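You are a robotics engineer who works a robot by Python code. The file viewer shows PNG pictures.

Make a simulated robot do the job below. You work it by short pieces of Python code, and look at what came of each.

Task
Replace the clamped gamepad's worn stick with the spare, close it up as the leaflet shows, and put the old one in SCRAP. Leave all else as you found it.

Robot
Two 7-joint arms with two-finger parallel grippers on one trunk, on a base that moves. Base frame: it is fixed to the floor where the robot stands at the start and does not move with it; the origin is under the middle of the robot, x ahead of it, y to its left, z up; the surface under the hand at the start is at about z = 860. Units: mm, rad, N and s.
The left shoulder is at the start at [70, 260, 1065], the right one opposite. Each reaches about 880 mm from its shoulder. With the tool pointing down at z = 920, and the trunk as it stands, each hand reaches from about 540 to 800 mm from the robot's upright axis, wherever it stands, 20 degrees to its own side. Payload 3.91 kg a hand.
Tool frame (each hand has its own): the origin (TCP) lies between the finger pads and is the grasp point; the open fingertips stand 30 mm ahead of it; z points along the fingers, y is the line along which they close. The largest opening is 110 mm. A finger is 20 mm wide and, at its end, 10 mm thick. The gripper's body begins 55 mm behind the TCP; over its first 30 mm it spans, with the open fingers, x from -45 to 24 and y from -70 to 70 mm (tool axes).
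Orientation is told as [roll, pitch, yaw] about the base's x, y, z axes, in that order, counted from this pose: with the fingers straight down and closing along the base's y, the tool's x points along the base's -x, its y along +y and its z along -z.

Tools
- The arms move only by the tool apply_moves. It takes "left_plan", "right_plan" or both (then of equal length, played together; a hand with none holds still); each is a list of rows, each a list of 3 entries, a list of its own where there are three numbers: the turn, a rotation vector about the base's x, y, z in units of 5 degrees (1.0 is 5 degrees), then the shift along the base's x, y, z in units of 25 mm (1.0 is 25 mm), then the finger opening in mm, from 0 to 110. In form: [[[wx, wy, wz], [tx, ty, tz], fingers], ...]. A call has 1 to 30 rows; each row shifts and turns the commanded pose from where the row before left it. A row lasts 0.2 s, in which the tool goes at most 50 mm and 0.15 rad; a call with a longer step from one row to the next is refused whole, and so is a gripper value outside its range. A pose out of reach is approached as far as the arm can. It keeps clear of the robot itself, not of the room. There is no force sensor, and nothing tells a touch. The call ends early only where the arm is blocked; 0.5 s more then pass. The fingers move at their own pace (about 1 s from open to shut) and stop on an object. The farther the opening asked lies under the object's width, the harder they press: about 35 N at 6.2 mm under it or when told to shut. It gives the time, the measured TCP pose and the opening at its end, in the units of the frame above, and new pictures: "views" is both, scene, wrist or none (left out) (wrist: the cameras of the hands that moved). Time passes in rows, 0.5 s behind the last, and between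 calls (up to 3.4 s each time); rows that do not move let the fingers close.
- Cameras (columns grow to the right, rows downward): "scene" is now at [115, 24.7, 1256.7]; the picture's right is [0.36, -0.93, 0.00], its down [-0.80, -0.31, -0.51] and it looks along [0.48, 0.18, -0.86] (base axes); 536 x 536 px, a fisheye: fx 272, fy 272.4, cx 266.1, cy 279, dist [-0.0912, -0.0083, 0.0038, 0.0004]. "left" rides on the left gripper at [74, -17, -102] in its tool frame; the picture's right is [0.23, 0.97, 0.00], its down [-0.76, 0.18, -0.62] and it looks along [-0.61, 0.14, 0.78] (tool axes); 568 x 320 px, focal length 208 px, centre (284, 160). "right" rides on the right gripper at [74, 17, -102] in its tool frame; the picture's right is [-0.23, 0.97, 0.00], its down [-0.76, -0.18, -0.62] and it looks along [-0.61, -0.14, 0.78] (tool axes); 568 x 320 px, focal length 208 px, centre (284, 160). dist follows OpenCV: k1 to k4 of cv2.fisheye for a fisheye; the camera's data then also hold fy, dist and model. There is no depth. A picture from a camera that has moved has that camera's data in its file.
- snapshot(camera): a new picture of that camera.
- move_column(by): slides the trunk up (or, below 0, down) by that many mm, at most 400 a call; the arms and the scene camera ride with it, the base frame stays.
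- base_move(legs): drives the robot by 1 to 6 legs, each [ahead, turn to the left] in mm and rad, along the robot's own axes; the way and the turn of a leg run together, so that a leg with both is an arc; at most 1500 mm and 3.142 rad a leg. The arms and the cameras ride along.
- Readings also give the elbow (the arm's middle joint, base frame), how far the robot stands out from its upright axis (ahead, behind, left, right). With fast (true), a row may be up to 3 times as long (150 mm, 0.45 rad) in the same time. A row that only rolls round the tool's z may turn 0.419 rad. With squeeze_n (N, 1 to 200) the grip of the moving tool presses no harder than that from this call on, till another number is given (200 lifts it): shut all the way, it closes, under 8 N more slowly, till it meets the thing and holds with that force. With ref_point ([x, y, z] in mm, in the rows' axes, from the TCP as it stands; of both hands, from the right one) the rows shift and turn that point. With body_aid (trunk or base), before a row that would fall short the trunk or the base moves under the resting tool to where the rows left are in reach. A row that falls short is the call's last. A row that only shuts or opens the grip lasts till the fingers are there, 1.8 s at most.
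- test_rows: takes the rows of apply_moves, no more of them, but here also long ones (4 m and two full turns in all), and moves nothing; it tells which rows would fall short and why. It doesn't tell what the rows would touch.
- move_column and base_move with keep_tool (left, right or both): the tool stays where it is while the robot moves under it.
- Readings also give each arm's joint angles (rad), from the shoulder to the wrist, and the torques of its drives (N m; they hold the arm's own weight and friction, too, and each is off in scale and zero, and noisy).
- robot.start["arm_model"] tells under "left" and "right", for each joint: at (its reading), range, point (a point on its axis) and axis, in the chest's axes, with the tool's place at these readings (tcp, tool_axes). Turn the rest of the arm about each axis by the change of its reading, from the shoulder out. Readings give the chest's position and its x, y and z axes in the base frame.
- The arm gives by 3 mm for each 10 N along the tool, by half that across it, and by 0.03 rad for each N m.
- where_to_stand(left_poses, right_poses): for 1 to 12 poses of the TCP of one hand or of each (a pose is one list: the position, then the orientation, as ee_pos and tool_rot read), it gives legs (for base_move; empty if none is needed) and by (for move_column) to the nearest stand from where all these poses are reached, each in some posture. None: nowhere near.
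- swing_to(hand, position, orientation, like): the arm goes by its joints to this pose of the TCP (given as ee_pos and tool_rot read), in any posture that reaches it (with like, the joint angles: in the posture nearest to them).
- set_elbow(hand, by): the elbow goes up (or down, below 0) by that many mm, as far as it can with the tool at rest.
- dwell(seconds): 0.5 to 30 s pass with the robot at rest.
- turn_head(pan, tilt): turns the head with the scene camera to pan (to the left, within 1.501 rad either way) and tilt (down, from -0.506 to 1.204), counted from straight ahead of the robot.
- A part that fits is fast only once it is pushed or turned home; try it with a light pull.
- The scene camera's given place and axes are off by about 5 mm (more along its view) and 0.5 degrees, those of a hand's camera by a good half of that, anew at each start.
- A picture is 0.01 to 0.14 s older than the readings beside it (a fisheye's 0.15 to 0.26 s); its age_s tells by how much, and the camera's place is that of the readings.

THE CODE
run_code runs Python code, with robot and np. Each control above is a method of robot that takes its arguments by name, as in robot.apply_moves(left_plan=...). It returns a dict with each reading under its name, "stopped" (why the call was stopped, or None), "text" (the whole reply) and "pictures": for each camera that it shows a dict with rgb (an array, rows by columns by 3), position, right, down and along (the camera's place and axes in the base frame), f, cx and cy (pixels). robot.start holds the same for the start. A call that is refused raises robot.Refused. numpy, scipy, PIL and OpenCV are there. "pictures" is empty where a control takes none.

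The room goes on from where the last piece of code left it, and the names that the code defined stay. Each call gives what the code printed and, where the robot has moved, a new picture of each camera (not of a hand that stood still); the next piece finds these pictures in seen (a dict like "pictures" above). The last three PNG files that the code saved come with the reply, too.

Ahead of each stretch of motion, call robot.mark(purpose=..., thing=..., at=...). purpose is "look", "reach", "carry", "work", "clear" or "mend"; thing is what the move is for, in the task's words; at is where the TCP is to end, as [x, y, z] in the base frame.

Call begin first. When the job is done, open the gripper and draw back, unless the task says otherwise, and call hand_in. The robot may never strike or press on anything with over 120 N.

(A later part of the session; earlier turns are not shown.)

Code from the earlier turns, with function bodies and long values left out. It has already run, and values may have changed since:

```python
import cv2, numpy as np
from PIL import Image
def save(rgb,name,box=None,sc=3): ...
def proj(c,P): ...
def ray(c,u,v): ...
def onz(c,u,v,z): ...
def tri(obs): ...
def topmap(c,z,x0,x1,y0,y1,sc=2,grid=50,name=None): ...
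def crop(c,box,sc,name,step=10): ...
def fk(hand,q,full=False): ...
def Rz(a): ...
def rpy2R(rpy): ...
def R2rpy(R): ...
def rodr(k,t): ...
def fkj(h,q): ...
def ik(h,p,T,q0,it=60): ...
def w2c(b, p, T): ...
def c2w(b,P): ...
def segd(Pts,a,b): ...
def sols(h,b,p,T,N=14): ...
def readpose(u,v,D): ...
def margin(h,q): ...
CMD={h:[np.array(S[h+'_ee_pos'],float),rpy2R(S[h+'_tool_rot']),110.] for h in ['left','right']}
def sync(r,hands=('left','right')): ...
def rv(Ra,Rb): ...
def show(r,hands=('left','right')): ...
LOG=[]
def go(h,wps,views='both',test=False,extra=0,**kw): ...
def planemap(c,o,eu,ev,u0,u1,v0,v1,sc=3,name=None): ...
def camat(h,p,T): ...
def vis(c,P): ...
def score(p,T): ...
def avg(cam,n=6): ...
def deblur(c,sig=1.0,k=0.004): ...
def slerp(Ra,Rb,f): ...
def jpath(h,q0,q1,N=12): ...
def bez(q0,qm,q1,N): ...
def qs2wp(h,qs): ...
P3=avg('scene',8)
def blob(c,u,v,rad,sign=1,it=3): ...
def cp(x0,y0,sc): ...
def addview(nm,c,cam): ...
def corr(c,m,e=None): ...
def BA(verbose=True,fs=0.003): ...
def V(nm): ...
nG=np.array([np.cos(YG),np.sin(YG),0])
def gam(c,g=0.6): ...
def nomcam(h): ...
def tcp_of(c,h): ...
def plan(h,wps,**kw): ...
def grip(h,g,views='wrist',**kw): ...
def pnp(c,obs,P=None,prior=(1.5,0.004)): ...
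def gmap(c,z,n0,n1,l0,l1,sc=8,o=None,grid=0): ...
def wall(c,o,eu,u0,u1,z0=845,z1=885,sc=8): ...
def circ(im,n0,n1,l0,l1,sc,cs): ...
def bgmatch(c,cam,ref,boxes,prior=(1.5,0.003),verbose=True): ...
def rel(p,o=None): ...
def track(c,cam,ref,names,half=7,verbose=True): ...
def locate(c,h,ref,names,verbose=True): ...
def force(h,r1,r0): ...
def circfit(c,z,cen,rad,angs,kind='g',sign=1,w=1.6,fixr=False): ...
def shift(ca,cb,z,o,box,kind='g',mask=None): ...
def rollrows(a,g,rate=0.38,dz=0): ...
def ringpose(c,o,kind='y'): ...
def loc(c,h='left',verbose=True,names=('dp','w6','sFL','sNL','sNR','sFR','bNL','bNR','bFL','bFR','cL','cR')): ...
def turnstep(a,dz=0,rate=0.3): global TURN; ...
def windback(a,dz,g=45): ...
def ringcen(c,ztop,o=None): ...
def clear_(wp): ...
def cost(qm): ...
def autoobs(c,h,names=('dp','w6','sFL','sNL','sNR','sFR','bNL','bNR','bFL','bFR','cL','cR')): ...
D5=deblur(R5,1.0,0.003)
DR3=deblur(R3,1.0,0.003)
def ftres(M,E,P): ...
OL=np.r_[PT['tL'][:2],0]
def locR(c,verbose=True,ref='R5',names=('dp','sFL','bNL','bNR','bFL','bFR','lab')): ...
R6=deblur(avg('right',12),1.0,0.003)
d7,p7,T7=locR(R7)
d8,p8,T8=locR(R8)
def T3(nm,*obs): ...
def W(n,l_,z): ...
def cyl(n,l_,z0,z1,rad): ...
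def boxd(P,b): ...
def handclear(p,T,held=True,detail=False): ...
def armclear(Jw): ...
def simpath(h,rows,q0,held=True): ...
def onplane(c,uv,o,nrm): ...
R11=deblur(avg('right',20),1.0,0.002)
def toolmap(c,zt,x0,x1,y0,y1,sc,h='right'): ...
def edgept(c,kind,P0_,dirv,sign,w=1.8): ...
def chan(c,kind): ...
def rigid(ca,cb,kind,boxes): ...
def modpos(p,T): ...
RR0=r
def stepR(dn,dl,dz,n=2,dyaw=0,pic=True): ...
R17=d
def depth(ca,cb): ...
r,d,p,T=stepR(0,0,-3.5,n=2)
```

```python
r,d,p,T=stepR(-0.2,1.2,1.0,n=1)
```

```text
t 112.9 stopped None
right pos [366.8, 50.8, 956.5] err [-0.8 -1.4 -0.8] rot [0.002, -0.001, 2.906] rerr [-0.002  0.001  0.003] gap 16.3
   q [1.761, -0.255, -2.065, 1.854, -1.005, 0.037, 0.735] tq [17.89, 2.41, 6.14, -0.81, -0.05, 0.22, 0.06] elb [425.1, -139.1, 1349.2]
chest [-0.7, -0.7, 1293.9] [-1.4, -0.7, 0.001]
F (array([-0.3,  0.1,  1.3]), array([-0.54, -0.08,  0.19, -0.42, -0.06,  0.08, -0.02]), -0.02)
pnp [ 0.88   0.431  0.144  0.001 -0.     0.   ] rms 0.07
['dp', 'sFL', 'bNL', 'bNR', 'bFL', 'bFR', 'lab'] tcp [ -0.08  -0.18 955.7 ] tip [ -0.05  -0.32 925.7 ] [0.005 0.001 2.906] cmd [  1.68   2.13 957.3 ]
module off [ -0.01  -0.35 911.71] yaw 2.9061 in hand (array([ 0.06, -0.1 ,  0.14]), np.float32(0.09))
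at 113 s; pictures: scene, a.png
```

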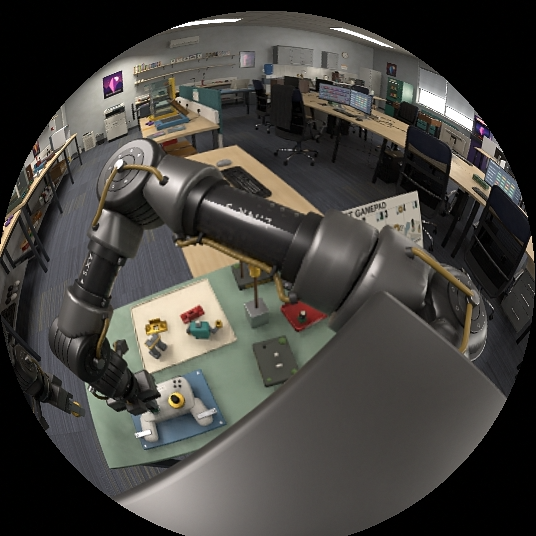

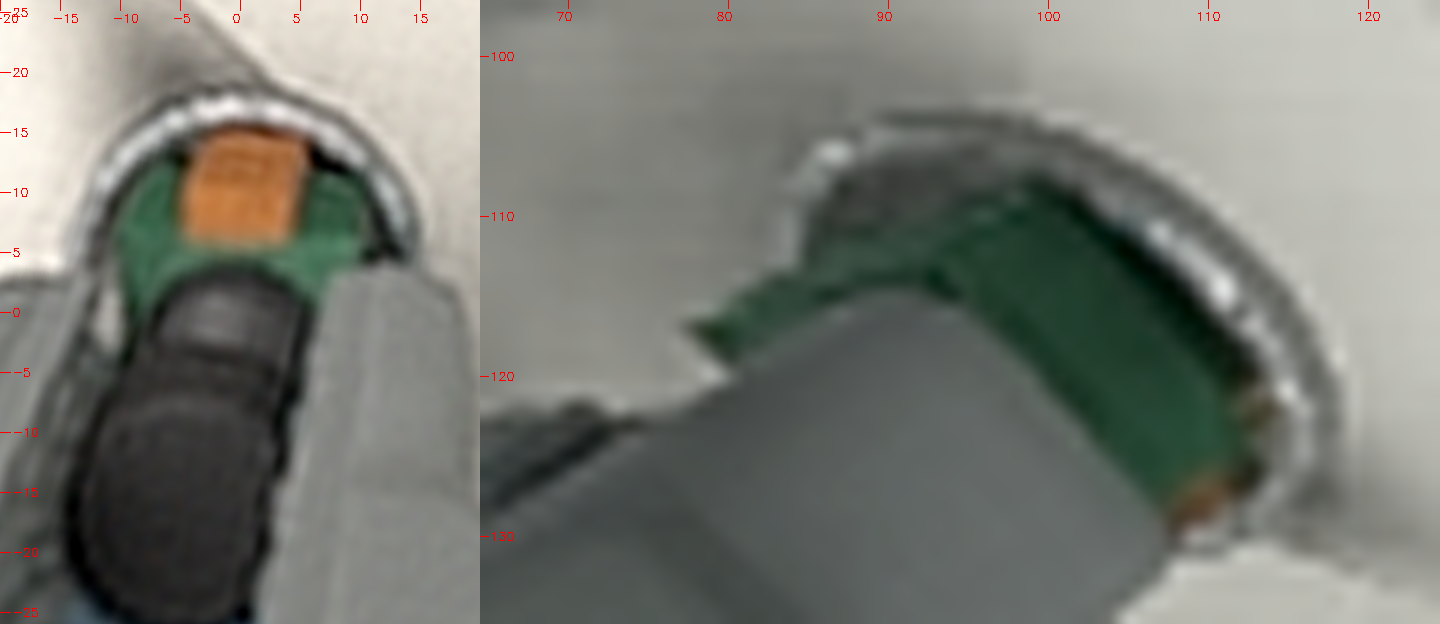

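```python
robot.mark(purpose="work",thing="spare stick into its socket",at=[365,51,946])
r,d,p,T=stepR(0,-0.2,-6,n=3,pic=False)
if p[2]<951.5:
    r,d,p,T=stepR(0,-0.3,-11.8,n=6);R18=d;print(depth(d7,d))
```

```text
t 113.6 stopped None
right pos [366.0, 52.5, 952.7] err [-1.5  0.5  1.4] rot [0.0, 0.001, 2.906] rerr [-0.    -0.001  0.003] gap 16.3
   q [1.754, -0.258, -2.068, 1.841, -1.004, 0.033, 0.73] tq [15.12, 1.33, 4.11, -0.9, 0.43, 0.21, 0.07] elb [427.2, -135.7, 1349.3]
chest [-1.6, -1.3, 1294.2] [-1.4, -0.7, 0.001]
F (array([-1. ,  1.5, -9.6]), array([ 0.  , -0.09, -0.07, -0.64,  0.01,  0.17, -0.01]), -0.01)
pnp [ 0.34   0.638  0.397  0.001 -0.     0.   ] rms 0.05
['dp', 'sFL', 'bNL', 'bNR', 'bFL', 'bFR', 'lab'] tcp [ -0.24   1.11 953.47] tip [ -0.21   0.99 923.47] [0.004 0.001 2.906] cmd [  1.68   1.93 951.3 ]
module off [ -0.17   0.97 909.47] yaw 2.9061 in hand (array([-0.04, -0.11, -0.18]), np.float32(0.11))
at 114 s; pictures: scene
```

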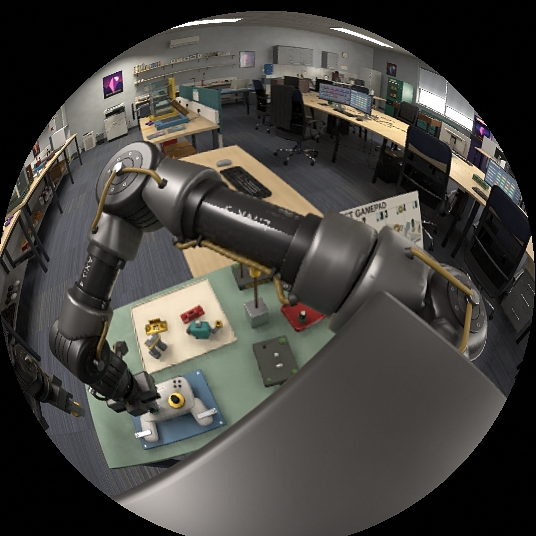

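```python
robot.mark(purpose="mend",thing="spare stick into its socket",at=[365,51,946])
r,d,p,T=stepR(0.2,-0.9,1.8,n=2)
```

```text
t 114.3 stopped None
right pos [365.9, 49.9, 952.0] err [-1.6 -1.2 -1.1] rot [0.002, -0.001, 2.906] rerr [-0.002  0.001  0.003] gap 16.3
   q [1.752, -0.255, -2.07, 1.845, -1.004, 0.031, 0.728] tq [18.81, 3.12, 6.2, -0.89, -0.17, 0.26, 0.07] elb [424.5, -135.8, 1342.5]
chest [-0.7, -0.8, 1293.8] [-1.4, -0.7, 0.001]
F (array([ 0.1, -0.4,  3.4]), array([-0.34,  0.29,  0.06, -0.45,  0.01,  0.12, -0.01]), -0.01)
pnp [ 0.136 -0.271 -1.149 -0.    -0.    -0.001] rms 0.06
['dp', 'sFL', 'bNL', 'bNR', 'bFL', 'bFR', 'lab'] tcp [  0.15   0.17 951.83] tip [  0.13   0.06 921.83] [ 0.004 -0.001  2.907] cmd [  1.88   1.03 953.1 ]
module off [  0.15   0.03 907.83] yaw 2.907 in hand (array([-0.06, -0.25,  0.08]), np.float32(0.12))
at 114 s; pictures: scene, a.png
```

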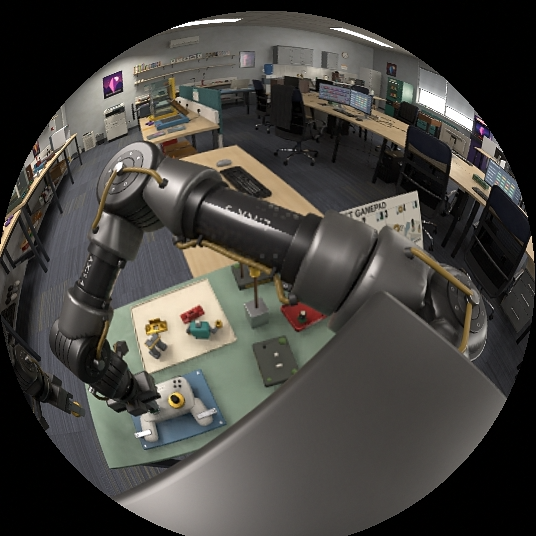

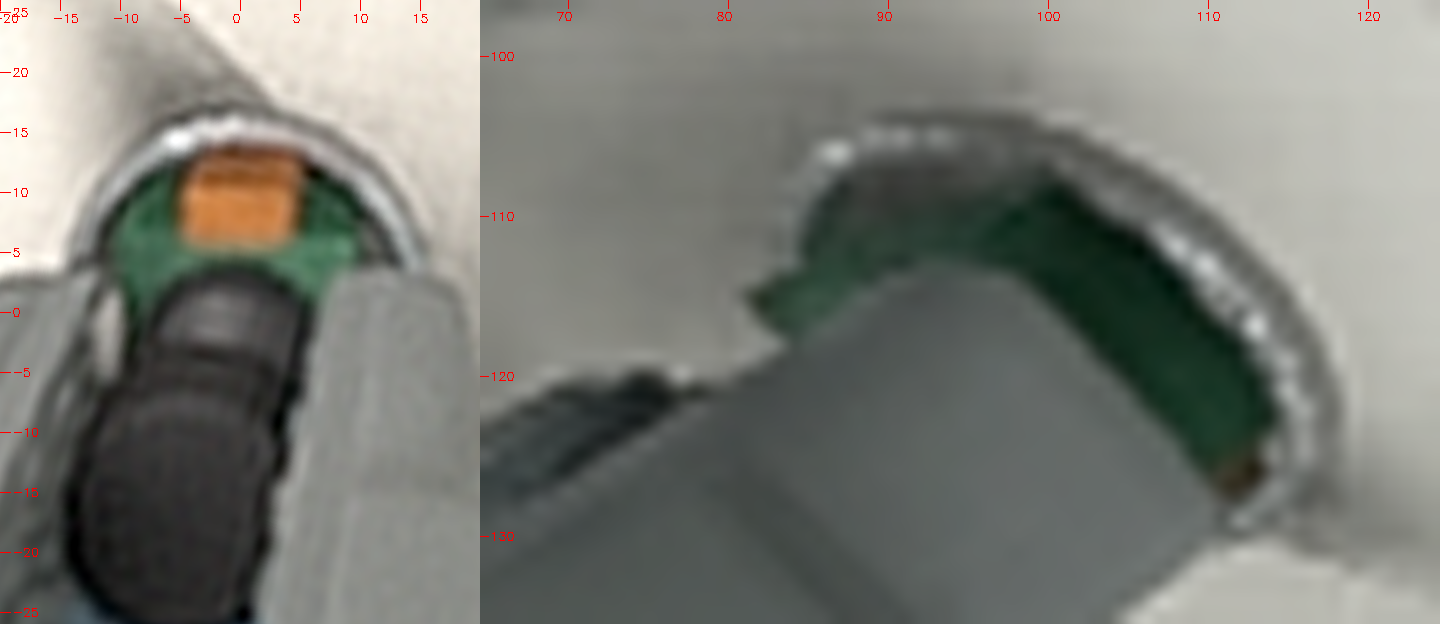

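```python
print(CMD['right'], rel(CMD['right'][0]))
print(CMD['left'], rel(CMD['left'][0]))
```

```text
[array([367.473,  51.076, 953.1  ]), array([[ 0.972, -0.237,  0.   ],
       [-0.237, -0.972,  0.   ],
       [ 0.   ,  0.   , -1.   ]]), 0] [  1.88   1.03 953.1 ]
[array([ 437.318,  232.961, 1010.   ]), array([[-0.737,  0.676,  0.   ],
       [ 0.676,  0.737,  0.   ],
       [ 0.   ,  0.   , -1.   ]]), 0] [  20.49  194.97 1010.  ]
at 114 s; pictures: none, as the robot has not moved
```

```python
c=deblur(avg('right',10),1.0,0.002);d,p,T=locR(c);print('module off',modpos(p,T))
L=avg('left',6);S=avg('scene',4)
Image.fromarray(np.hstack([toolmap(gam(c,0.8),44,-26,26,-20,20,12),crop(gam(L,0.7),(65,97,125,136),16,None)])).save('a.png')
crop(c,(0,0,568,320),2,'b.png',0)
crop(S,(0,0,536,536),2,'c.png',0)
print(depth(d7,d))
```

```text
pnp [ 0.136 -0.27  -1.154 -0.    -0.    -0.001] rms 0.07
['dp', 'sFL', 'bNL', 'bNR', 'bFL', 'bFR', 'lab'] tcp [  0.15   0.17 951.83] tip [  0.13   0.06 921.83] [ 0.004 -0.001  2.907] cmd [  1.88   1.03 953.1 ]
module off [  0.15   0.03 907.83]
('module', array([-2.62,  0.86]), 'collar', array([-0.16,  0.33]), 'dz', np.float64(5.63))
at 114 s; pictures: a.png, b.png, c.png
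```

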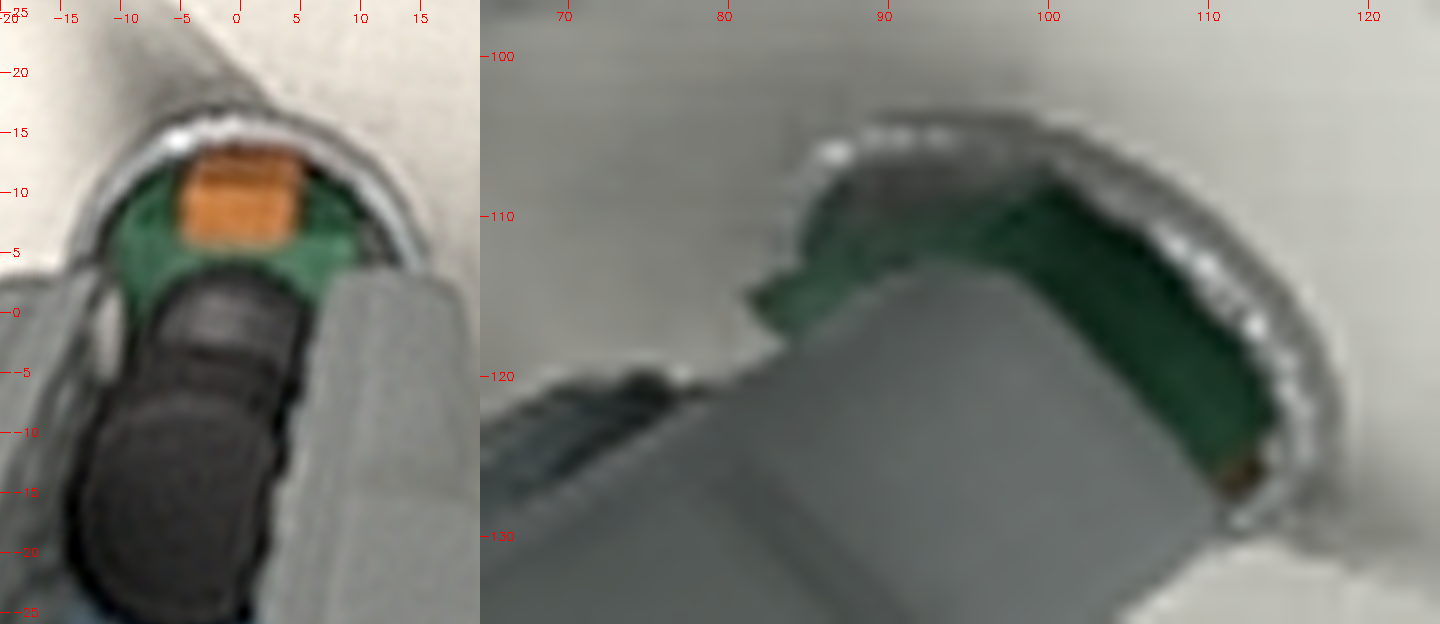

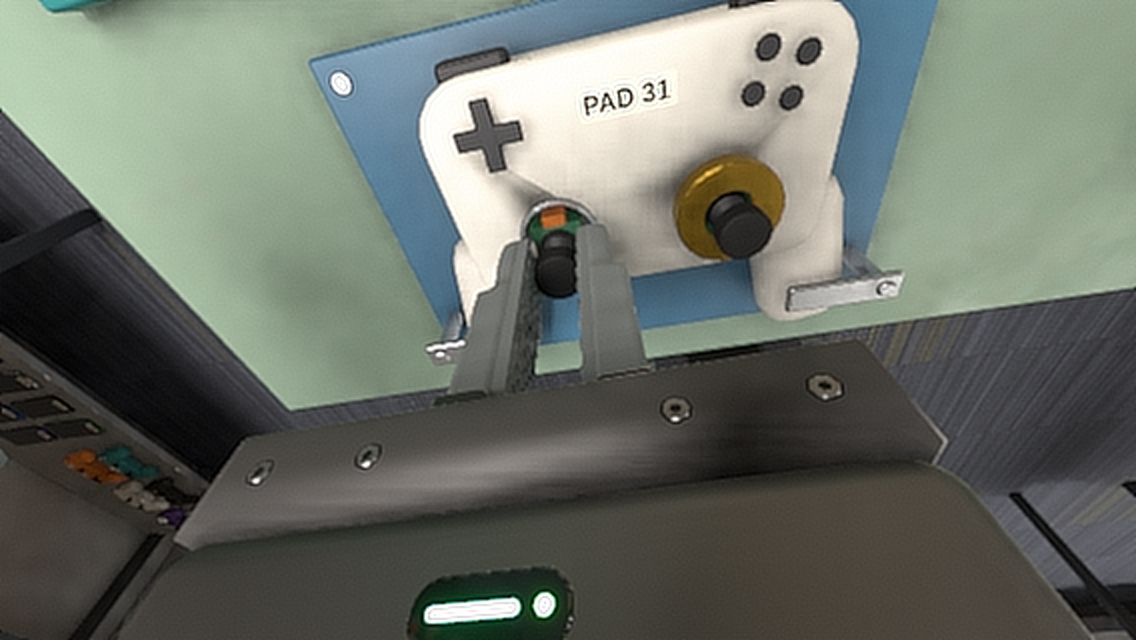

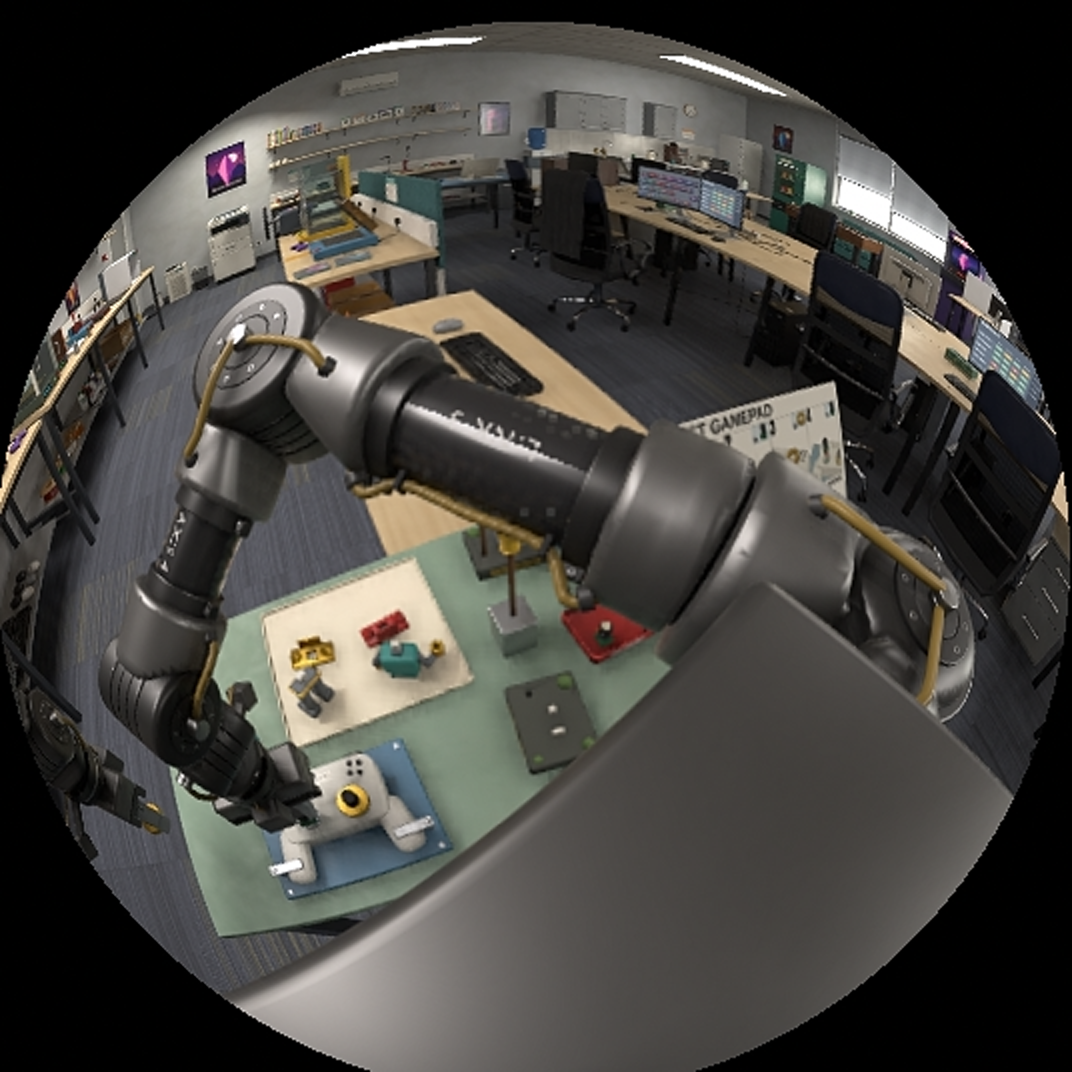

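```python
robot.mark(purpose='work',thing='spare stick: press it home in the socket',at=[float(x) for x in W(0,0,946)])
r,d,p,T=stepR(0,-0.1,-13.5,n=6)
print(depth(d7,d))
```

```text
t 115.7 stopped None
right pos [367.1, 51.8, 946.0] err [-0.3  0.8  6.4] rot [0.0, 0.004, 2.906] rerr [-0.001 -0.004  0.003] gap 16.3
   q [1.702, -0.244, -2.046, 1.824, -1.052, 0.0, 0.703] tq [11.05, 1.14, 1.61, -0.15, 0.39, 0.3, 0.11] elb [430.3, -141.7, 1328.5]
chest [-1.0, -1.5, 1295.7] [-1.4, -0.7, 0.001]
F (array([ -1.6,   0.9, -20.8]), array([-0.44,  0.18,  0.15, -0.33, -0.02,  0.07,  0.03]), 0.03)
pnp [ 0.39  -0.33   1.28   0.    -0.     0.001] rms 0.06
['dp', 'sFL', 'bNL', 'bNR', 'bFL', 'bFR', 'lab'] tcp [  0.19   0.73 946.07] tip [  0.31   0.69 916.07] [0.001 0.004 2.906] cmd [  1.88   0.93 939.6 ]
module off [  0.39   0.7  902.06] yaw 2.9061 in hand (array([-0.17, -0.04, -0.99]), np.float32(0.3))
('module', array([0.38, 0.68]), 'collar', array([-0.09,  0.22]), 'dz', np.float64(-0.79))
at 116 s; pictures: scene, right, a.png
```

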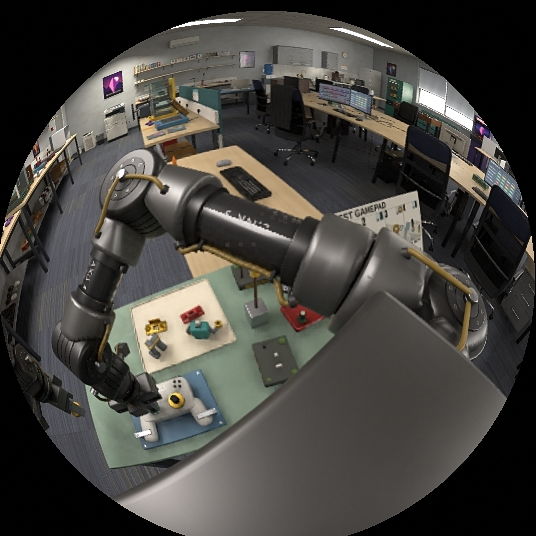

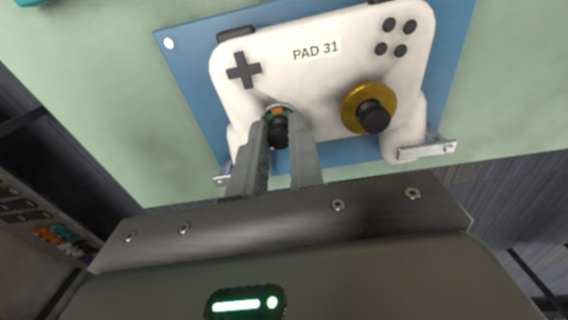

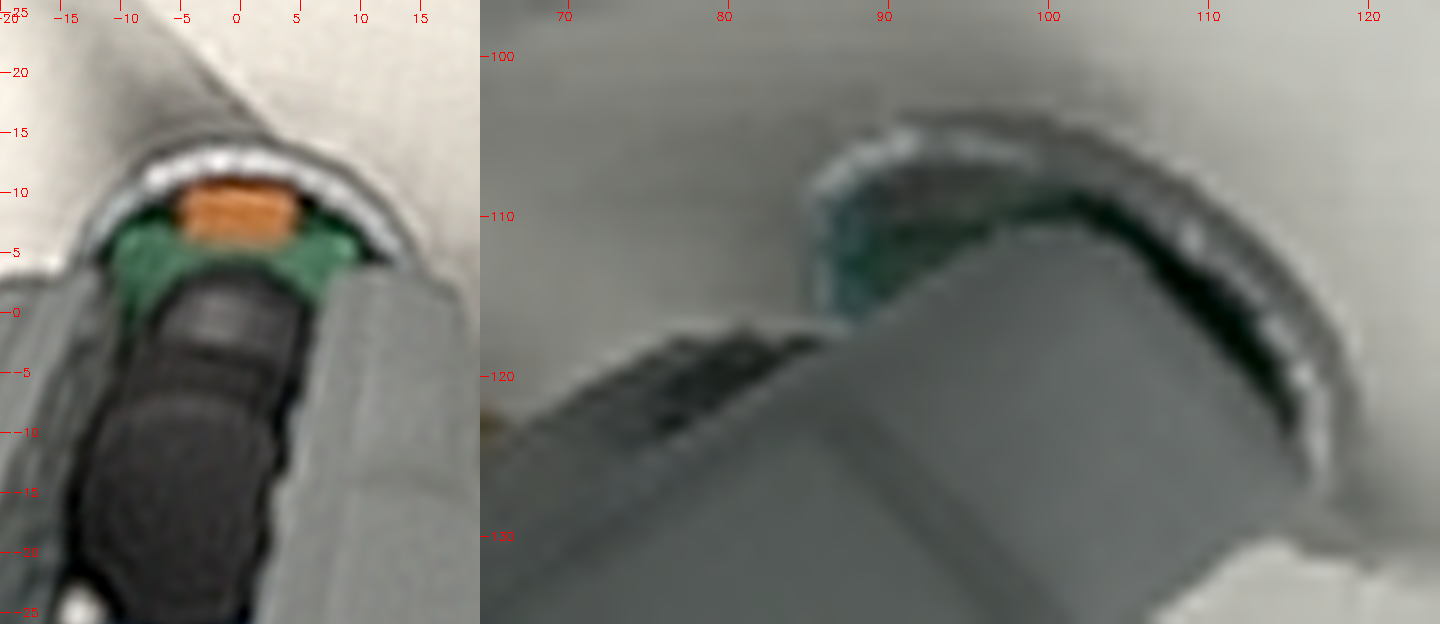

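```python
d_press=d
for i,r_ in enumerate(LOG):
    try:
        p_=np.array(r_['right_ee_pos']) if 'right_ee_pos' in r_ else None
    except Exception as e: p_=None
    if i==0: print([k for k in r_.keys()])
    if p_ is not None and np.linalg.norm(p_[:2]-OL[:2])<30:
        print(i, r_.get('time'), p_.round(1), force('right',r_,RR0)[0], r_.get('right_gripper'))
```

```text
['stopped', 'text', 'time', 'left_ee_pos', 'left_tool_rot', 'left_finger_gap', 'left_joint angles', 'left_joint torques', 'left_elbow', 'right_ee_pos', 'right_tool_rot', 'right_finger_gap', 'right_joint angles', 'right_joint torques', 'right_elbow', "right joints allow a turn about the tool's z of", 'trunk travel left (down, up)', 'robot x, y, heading', 'stands out', 'chest position', 'chest axes', 'head pan, tilt', 'pictures']
44 78.6 [ 365.9   22.  1037.4] [-0.2  0.1  4.1] None
45 80.0 [366.6  53.8 972.5] [-0.3  0.   4.3] None
46 81.4 [367.5  51.4 946.1] [-1.1  0.3  1.4] None
47 81.9 [366.   50.8 944.8] [-0.7 -0.2  2.9] None
48 82.7 [367.1  50.2 945.9] [-1.2 -1.1  2.3] None
49 84.8 [364.9  49.4 974. ] [-0.3 -0.4  4.8] None
57 105.5 [363.4  48.4 971.4] [0.6 0.2 1.9] None
58 106.4 [368.4  50.5 960.3] [ 0.2  0.3 -0.7] None
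59 107.2 [365.6  51.8 958.1] [0. 0. 0.] None
60 107.8 [365.   53.  956.5] [0.1 0.3 0.5] None
61 109.0 [365.8  51.1 949.7] [-0.1  0.3  0.7] None
62 110.1 [366.4  49.9 948.1] [ -0.1  -1.7 -12.5] None
63 111.0 [366.2  51.7 949.2] [-0.3 -2.7  3.1] None
64 111.9 [365.5  48.9 959.3] [ 0.2 -0.1  2.2] None
65 112.6 [365.7  48.8 956.3] [-1.3  0.6 -5.6] None
66 112.9 [366.8  50.8 956.5] [-0.3  0.1  1.3] None
67 113.6 [366.   52.5 952.7] [-1.   1.5 -9.6] None
68 114.3 [365.9  49.9 952. ] [ 0.1 -0.4  3.4] None
69 115.7 [367.1  51.8 946. ] [ -1.6   0.9 -20.8] None
at 116 s; pictures: none, as the robot has not moved
```

```python
robot.mark(purpose='work',thing='spare stick: light pull to check the fit',at=[float(x) for x in W(0,0,947.5)])
r,d,p,T=stepR(-0.6,-0.3,8.0,n=3)
print(depth(d7,d)); print(depth(d_press,d))
```

```text
t 116.4 stopped None
right pos [366.8, 52.1, 946.2] err [ 0.   1.2 -1.4] rot [0.003, 0.002, 2.907] rerr [-0.003 -0.001  0.004] gap 16.3
   q [1.703, -0.244, -2.04, 1.829, -1.056, 0.002, 0.709] tq [18.29, 1.4, 6.36, 0.21, 0.14, 0.39, 0.12] elb [430.3, -143.9, 1329.4]
chest [-0.2, 0.5, 1293.9] [-1.4, -0.7, 0.001]
F (array([-1.9, -0.4,  2.3]), array([ 0.13, -0.61, -0.01,  0.03, -0.05, -0.03,  0.04]), 0.04)
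pnp [ 1.833  0.41   0.332  0.    -0.     0.   ] rms 0.04
['dp', 'sFL', 'bNL', 'bNR', 'bFL', 'bFR', 'lab'] tcp [ -0.07   0.82 946.27] tip [ -0.02   0.74 916.27] [0.003 0.002 2.906] cmd [  1.28   0.63 947.6 ]
module off [  0.03   0.73 902.27] yaw 2.906 in hand (array([-0.16, -0.09, -0.79]), np.float32(0.28))
('module', array([-0.06,  0.79]), 'collar', array([-0.05,  0.13]), 'dz', np.float64(0.13))
('module', array([-0.45,  0.11]), 'collar', array([ 0.06, -0.03]), 'dz', np.float64(0.94))
at 116 s; pictures: scene, a.png
```

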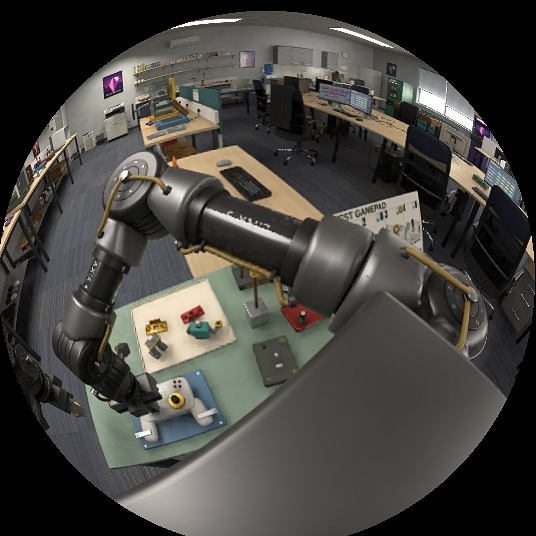

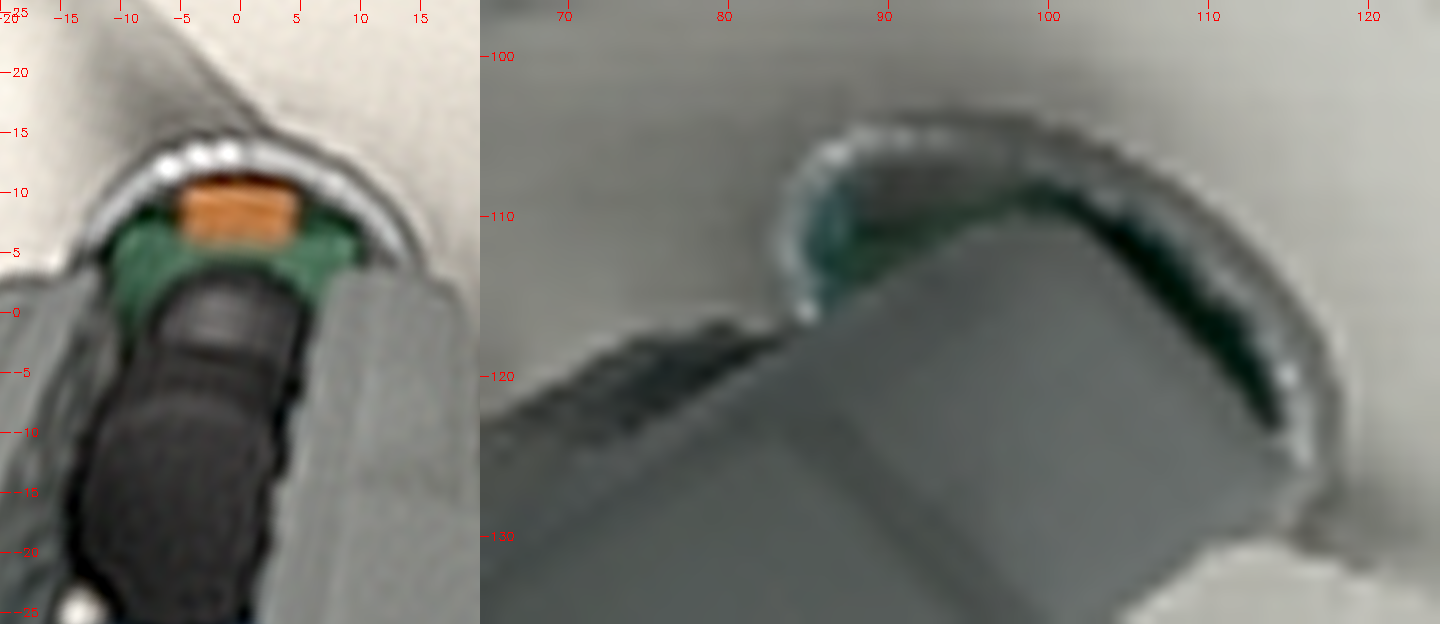

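```python
d_rel=d
r,d,p,T=stepR(0,0,1.2,n=2)
print(depth(d7,d)); print(depth(d_rel,d))
```

```text
t 117.2 stopped None
right pos [366.2, 52.5, 947.5] err [-0.6  1.6 -1.3] rot [0.005, 0.002, 2.907] rerr [-0.005 -0.001  0.004] gap 16.3
   q [1.707, -0.246, -2.039, 1.829, -1.059, 0.005, 0.709] tq [18.45, 1.42, 7.12, 0.0, 0.27, 0.47, 0.15] elb [429.3, -141.9, 1328.3]
chest [-0.1, 0.4, 1294.2] [-1.4, -0.7, 0.001]
F (array([-2.4, -0.1,  4.3]), array([-0.17, -0.46,  0.09, -0.2 , -0.06,  0.02,  0.07]), 0.07)
pnp [ 1.    -0.181  0.597 -0.    -0.    -0.   ] rms 0.05
['dp', 'sFL', 'bNL', 'bNR', 'bFL', 'bFR', 'lab'] tcp [ -0.15   0.67 947.72] tip [ -0.07   0.52 917.72] [0.005 0.003 2.907] cmd [  1.28   0.63 948.8 ]
module off [  0.     0.48 903.72] yaw 2.9071 in hand (array([-0.04, -0.16, -0.57]), np.float32(0.24))
('module', array([-0.73,  0.79]), 'collar', array([-0.09,  0.16]), 'dz', np.float64(1.54))
('module', array([-0.66, -0.02]), 'collar', array([-0.01, -0.05]), 'dz', np.float64(1.39))
at 117 s; pictures: scene, a.png
```

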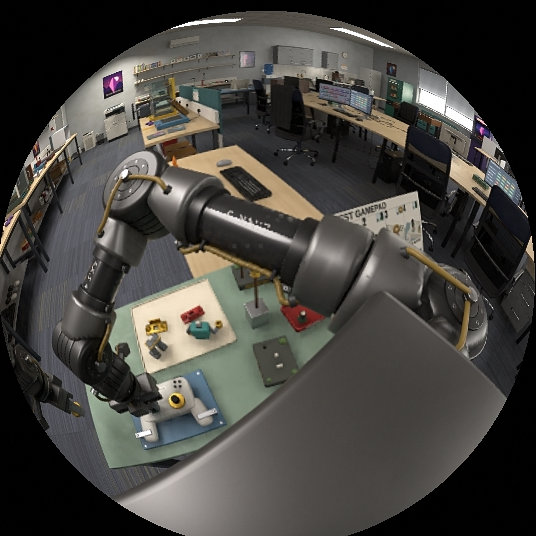

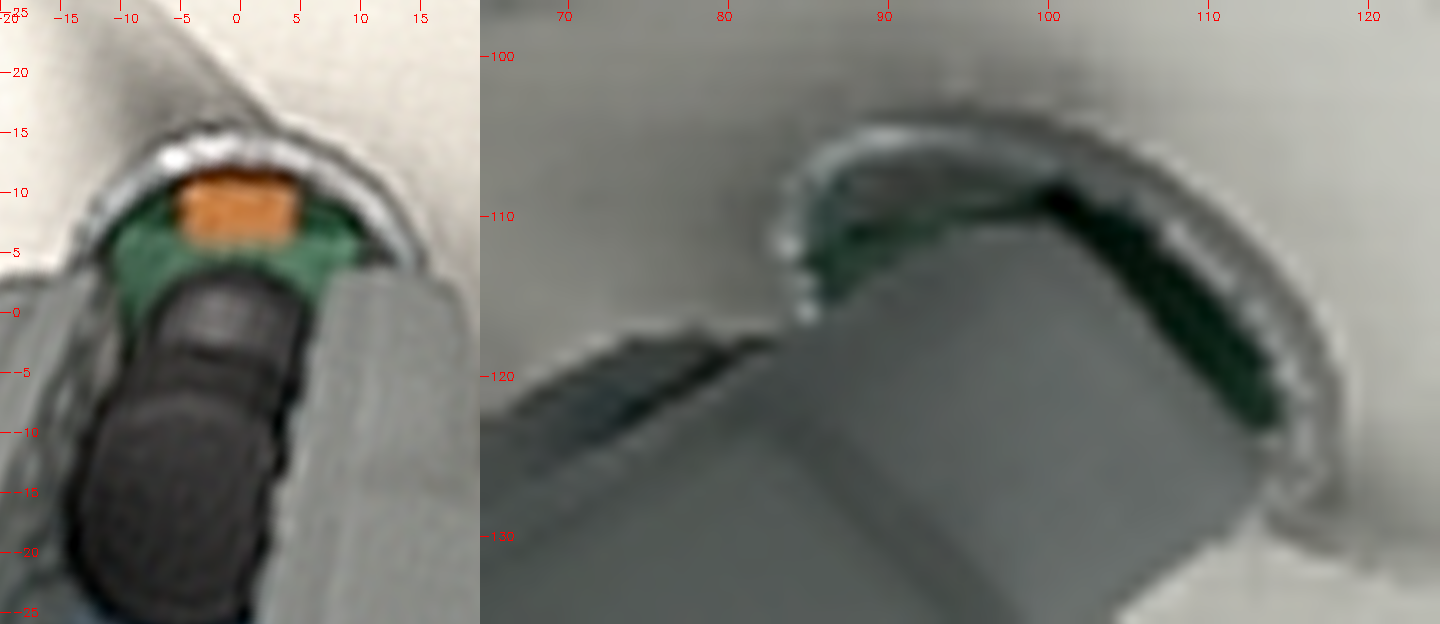

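```python
d_up=d
names=[k for k,v in globals().items() if isinstance(v,dict) and 'rgb' in v and 'position' in v]
for k in names:
    v=globals()[k]; print(k, v['rgb'].shape, rel(np.array(v['position'])).round(0), end=' | ')
import os
print([f for f in os.listdir('.') if f.endswith('.png')])
```

```text
S (536, 536, 3) [-218. -170. 1499.] | P1 (536, 536, 3) [-219. -170. 1271.] | P0 (536, 536, 3) [-234.  -92. 1257.] | R0 (320, 568, 3) [ -28. -152. 1194.] | a (320, 568, 3) [ 261. -776. 1016.] | d (320, 568, 3) [  75.  -17. 1052.] | b (320, 568, 3) [ 261. -776. 1016.] | c (320, 568, 3) [  75.  -14. 1055.] | P2 (536, 536, 3) [-219. -170. 1505.] | R2 (320, 568, 3) [ -28. -151. 1428.] | R3 (320, 568, 3) [  12. -839. 1284.] | D3 (320, 568, 3) [  12. -839. 1284.] | P3 (536, 536, 3) [-218. -171. 1507.] | L1 (320, 568, 3) [  -6.  102. 1191.] | D2 (320, 568, 3) [ -28. -151. 1428.] | L2 (320, 568, 3) [ -17.   39. 1078.] | L0 (320, 568, 3) [  13.  293. 1210.] | L2b (320, 568, 3) [ -17.   39. 1078.] | L3 (320, 568, 3) [ -16.   41. 1036.] | cc (320, 568, 3) [ -14.   40. 1031.] | L4 (320, 568, 3) [ -18.   40. 1035.] | L5 (320, 568, 3) [ -17.   42. 1038.] | L6 (320, 568, 3) [ -18.   43. 1052.] | L7 (320, 568, 3) [ 113.  180. 1024.] | P7 (536, 536, 3) [-219. -170. 1503.] | L8 (320, 568, 3) [112. 179. 995.] | L9 (320, 568, 3) [111. 180. 996.] | L10 (320, 568, 3) [ -17.   72. 1079.] | L11 (320, 568, 3) [ -14.   75. 1041.] | L12 (320, 568, 3) [ -16.   72. 1036.] | L13 (320, 568, 3) [ -16.   73. 1036.] | V13 (320, 568, 3) [ -14.   72. 1032.] | L14 (320, 568, 3) [ -17.   73. 1037.] | L15 (320, 568, 3) [ -23.   71. 1038.] | L16 (320, 568, 3) [ -74.   14. 1038.] | L17 (320, 568, 3) [ -73.   14. 1042.] | L18 (320, 568, 3) [ -17.   73. 1037.] | d18 (320, 568, 3) [ -14.   72. 1031.] | d12 (320, 568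, 3) [ -14.   72. 1032.] | d14 (320, 568, 3) [ -14.   72. 1033.] | L19 (320, 568, 3) [ -17.   73. 1037.] | d19 (320, 568, 3) [ -14.   71. 1031.] | L20 (320, 568, 3) [ -72.   16. 1037.] | d16 (320, 568, 3) [ -72.   15. 1033.] | d17 (320, 568, 3) [ -72.   15. 1036.] | d20 (320, 568, 3) [ -72.   15. 1030.] | L21 (320, 568, 3) [ -64.  -43. 1037.] | d21 (320, 568, 3) [ -65.  -43. 1032.] | REF (320, 568, 3) [ -12.   74. 1038.] | L22 (320, 568, 3) [ -73.   18. 1044.] | d22 (320, 568, 3) [ -71.   22. 1040.] | L23 (320, 568, 3) [ -74.   19. 1070.] | d23 (320, 568, 3) [ -72.   22. 1068.] | R4 (320, 568, 3) [  83.  -45. 1140.] | D4 (320, 568, 3) [  83.  -45. 1140.] | L24 (320, 568, 3) [ -54.  215. 1112.] | R5 (320, 568, 3) [  71.  -14. 1073.] | D5 (320, 568, 3) [  71.  -14. 1073.] | L25 (320, 568, 3) [ -54.  215. 1112.] | DR3 (320, 568, 3) [  12. -839. 1284.] | R6 (320, 568, 3) [  76.  -16. 1047.] | R7 (320, 568, 3) [  75.  -17. 1048.] | d7 (320, 568, 3) [  75.  -21. 1050.] | L26 (320, 568, 3) [ -54.  215. 1112.] | R8 (320, 568, 3) [  73.  -18. 1074.] | d8 (320, 568, 3) [  75.  -22. 1077.] | L27 (320, 568, 3) [ -54.  215. 1112.] | cP0 (536, 536, 3) [-230.  -96. 1248.] | cP1 (536, 536, 3) [-219. -176. 1263.] | cP3 (536, 536, 3) [-219. -177. 1499.] | cR0 (320, 568, 3) [ -30. -147. 1196.] | cR2 (320, 568, 3) [ -29. -148. 1430.] | cR3 (320, 568, 3) [  12. -843. 1287.] | R9 (320, 568, 3) [ 164. -465. 1091.] | P9 (536, 536, 3) [-219. -171. 1508.] | cL (320, 568, 3) [ -54.  217. 1110.] | c9 (320, 568, 3) [ 164. -470. 1093.] | R10 (320, 568, 3) [ 164. -466. 1014.] | R11 (320, 568, 3) [ 259. -764. 1099.] | P11 (536, 536, 3) [-219. -171. 1501.] | c11 (320, 568, 3) [ 255. -764. 1101.] | R12 (320, 568, 3) [ 258. -774. 1040.] | c12 (320, 568, 3) [ 254. -773. 1042.] | P12 (536, 536, 3) [-218. -171.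 1501.] | R13 (320, 568, 3) [ 261. -776. 1016.] | c13 (320, 568, 3) [ 257. -775. 1018.] | R14 (320, 568, 3) [ 261. -776. 1016.] | R15 (320, 568, 3) [  70.  -19. 1075.] | d15 (320, 568, 3) [  73.  -23. 1076.] | L28 (320, 568, 3) [ -53.  215. 1112.] | R16 (320, 568, 3) [  73.  -13. 1062.] | L29 (320, 568, 3) [ -53.  215. 1112.] | R17 (320, 568, 3) [  75.  -19. 1050.] | L (320, 568, 3) [ -54.  215. 1112.] | d_press (320, 568, 3) [  75.  -18. 1050.] | d_rel (320, 568, 3) [  75.  -18. 1050.] | d_up (320, 568, 3) [  75.  -17. 1052.] | ['a.png', 'c.png', 'b.png']
at 117 s; pictures: none, as the robot has not moved
```

```python
d6,_,_=locR(deblur(R6,1.0,0.002) if 'f32' in R6 else R6)
d5,_,_=locR(D5)
print('5 vs 7',depth(d5,d7)); print('6 vs 7',depth(d6,d7)); print('5 vs 6',depth(d5,d6))
ims=[gmap(gam(x,0.8),907,-20,22,-20,20,10,OL,5) for x in (d5,d6,d7,d_press,d_rel,d8)]
Image.fromarray(np.vstack([np.hstack(ims[:3]),np.hstack(ims[3:])])).save('a.png')
crop(P3,(330,170,470,300),8,'b.png')
```

```text
pnp [ 0.983  0.433  0.141  0.001 -0.     0.001] rms 0.07
['dp', 'sFL', 'bNL', 'bNR', 'bFL', 'bFR', 'lab'] tcp [  1.72   0.93 945.82] tip [  1.55   0.84 915.82] [ 0.003 -0.006  2.876] cmd [  1.28   0.63 948.8 ]
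pnp [ 2.151  0.058  0.206 -0.    -0.001 -0.   ] rms 0.02
['dp', 'sFL', 'bNL', 'bNR', 'bFL', 'bFR', 'lab'] tcp [ -1.39   2.82 971.97] tip [ -1.56   2.7  941.97] [ 0.004 -0.006  2.877] cmd [  1.28   0.63 948.8 ]
5 vs 7 ('module', array([ 0.01, -0.09]), 'collar', array([0.11, 0.14]), 'dz', np.float64(-0.02))
6 vs 7 ('module', array([-0.23, -0.23]), 'collar', array([0.14, 0.13]), 'dz', np.float64(0.48))
5 vs 6 ('module', array([0.24, 0.14]), 'collar', array([0.08, 0.23]), 'dz', np.float64(-0.48))
at 117 s; pictures: a.png, b.png
```

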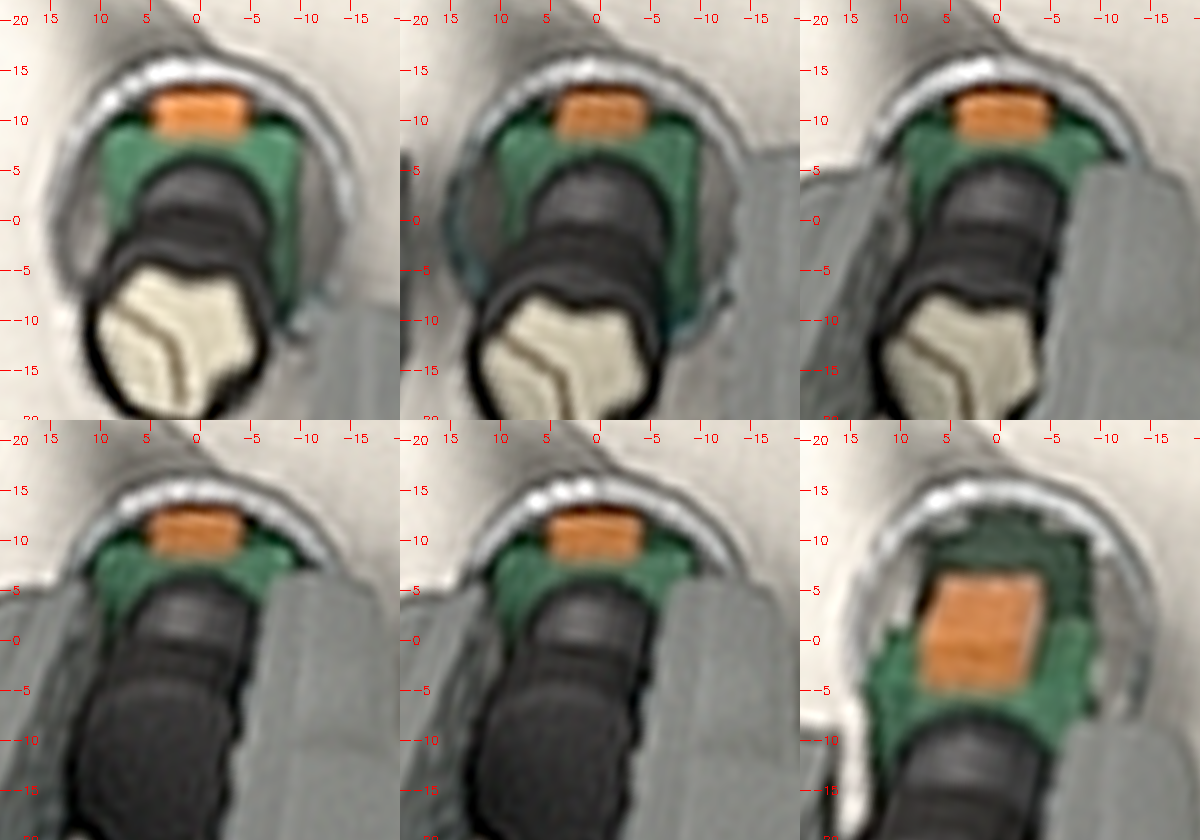

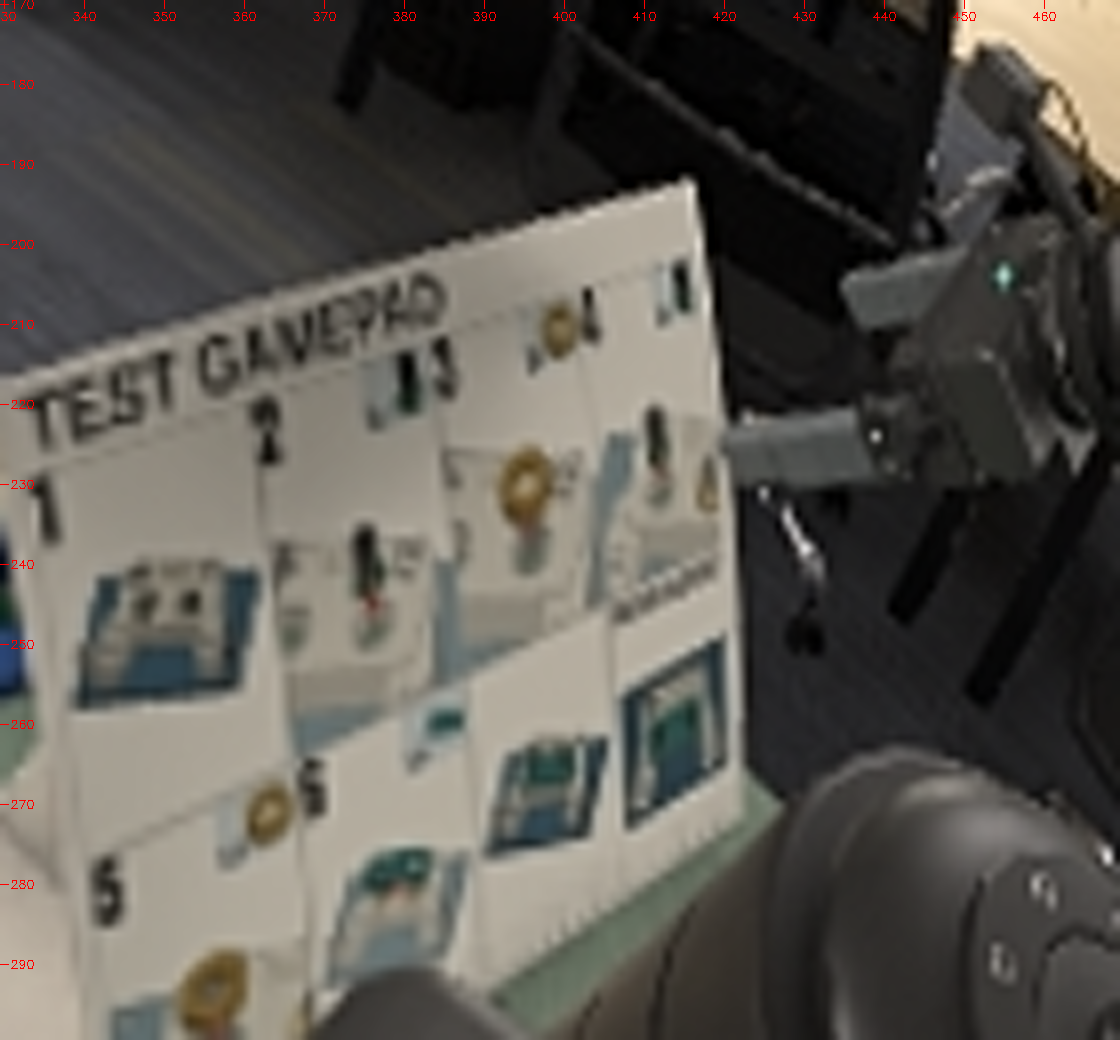

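```python
crop(DR3,(0,0,568,320),2,'a.png',50)
crop(R11,(0,0,568,320),2,'b.png',50)
```

```text
at 117 s; pictures: a.png, b.png
```

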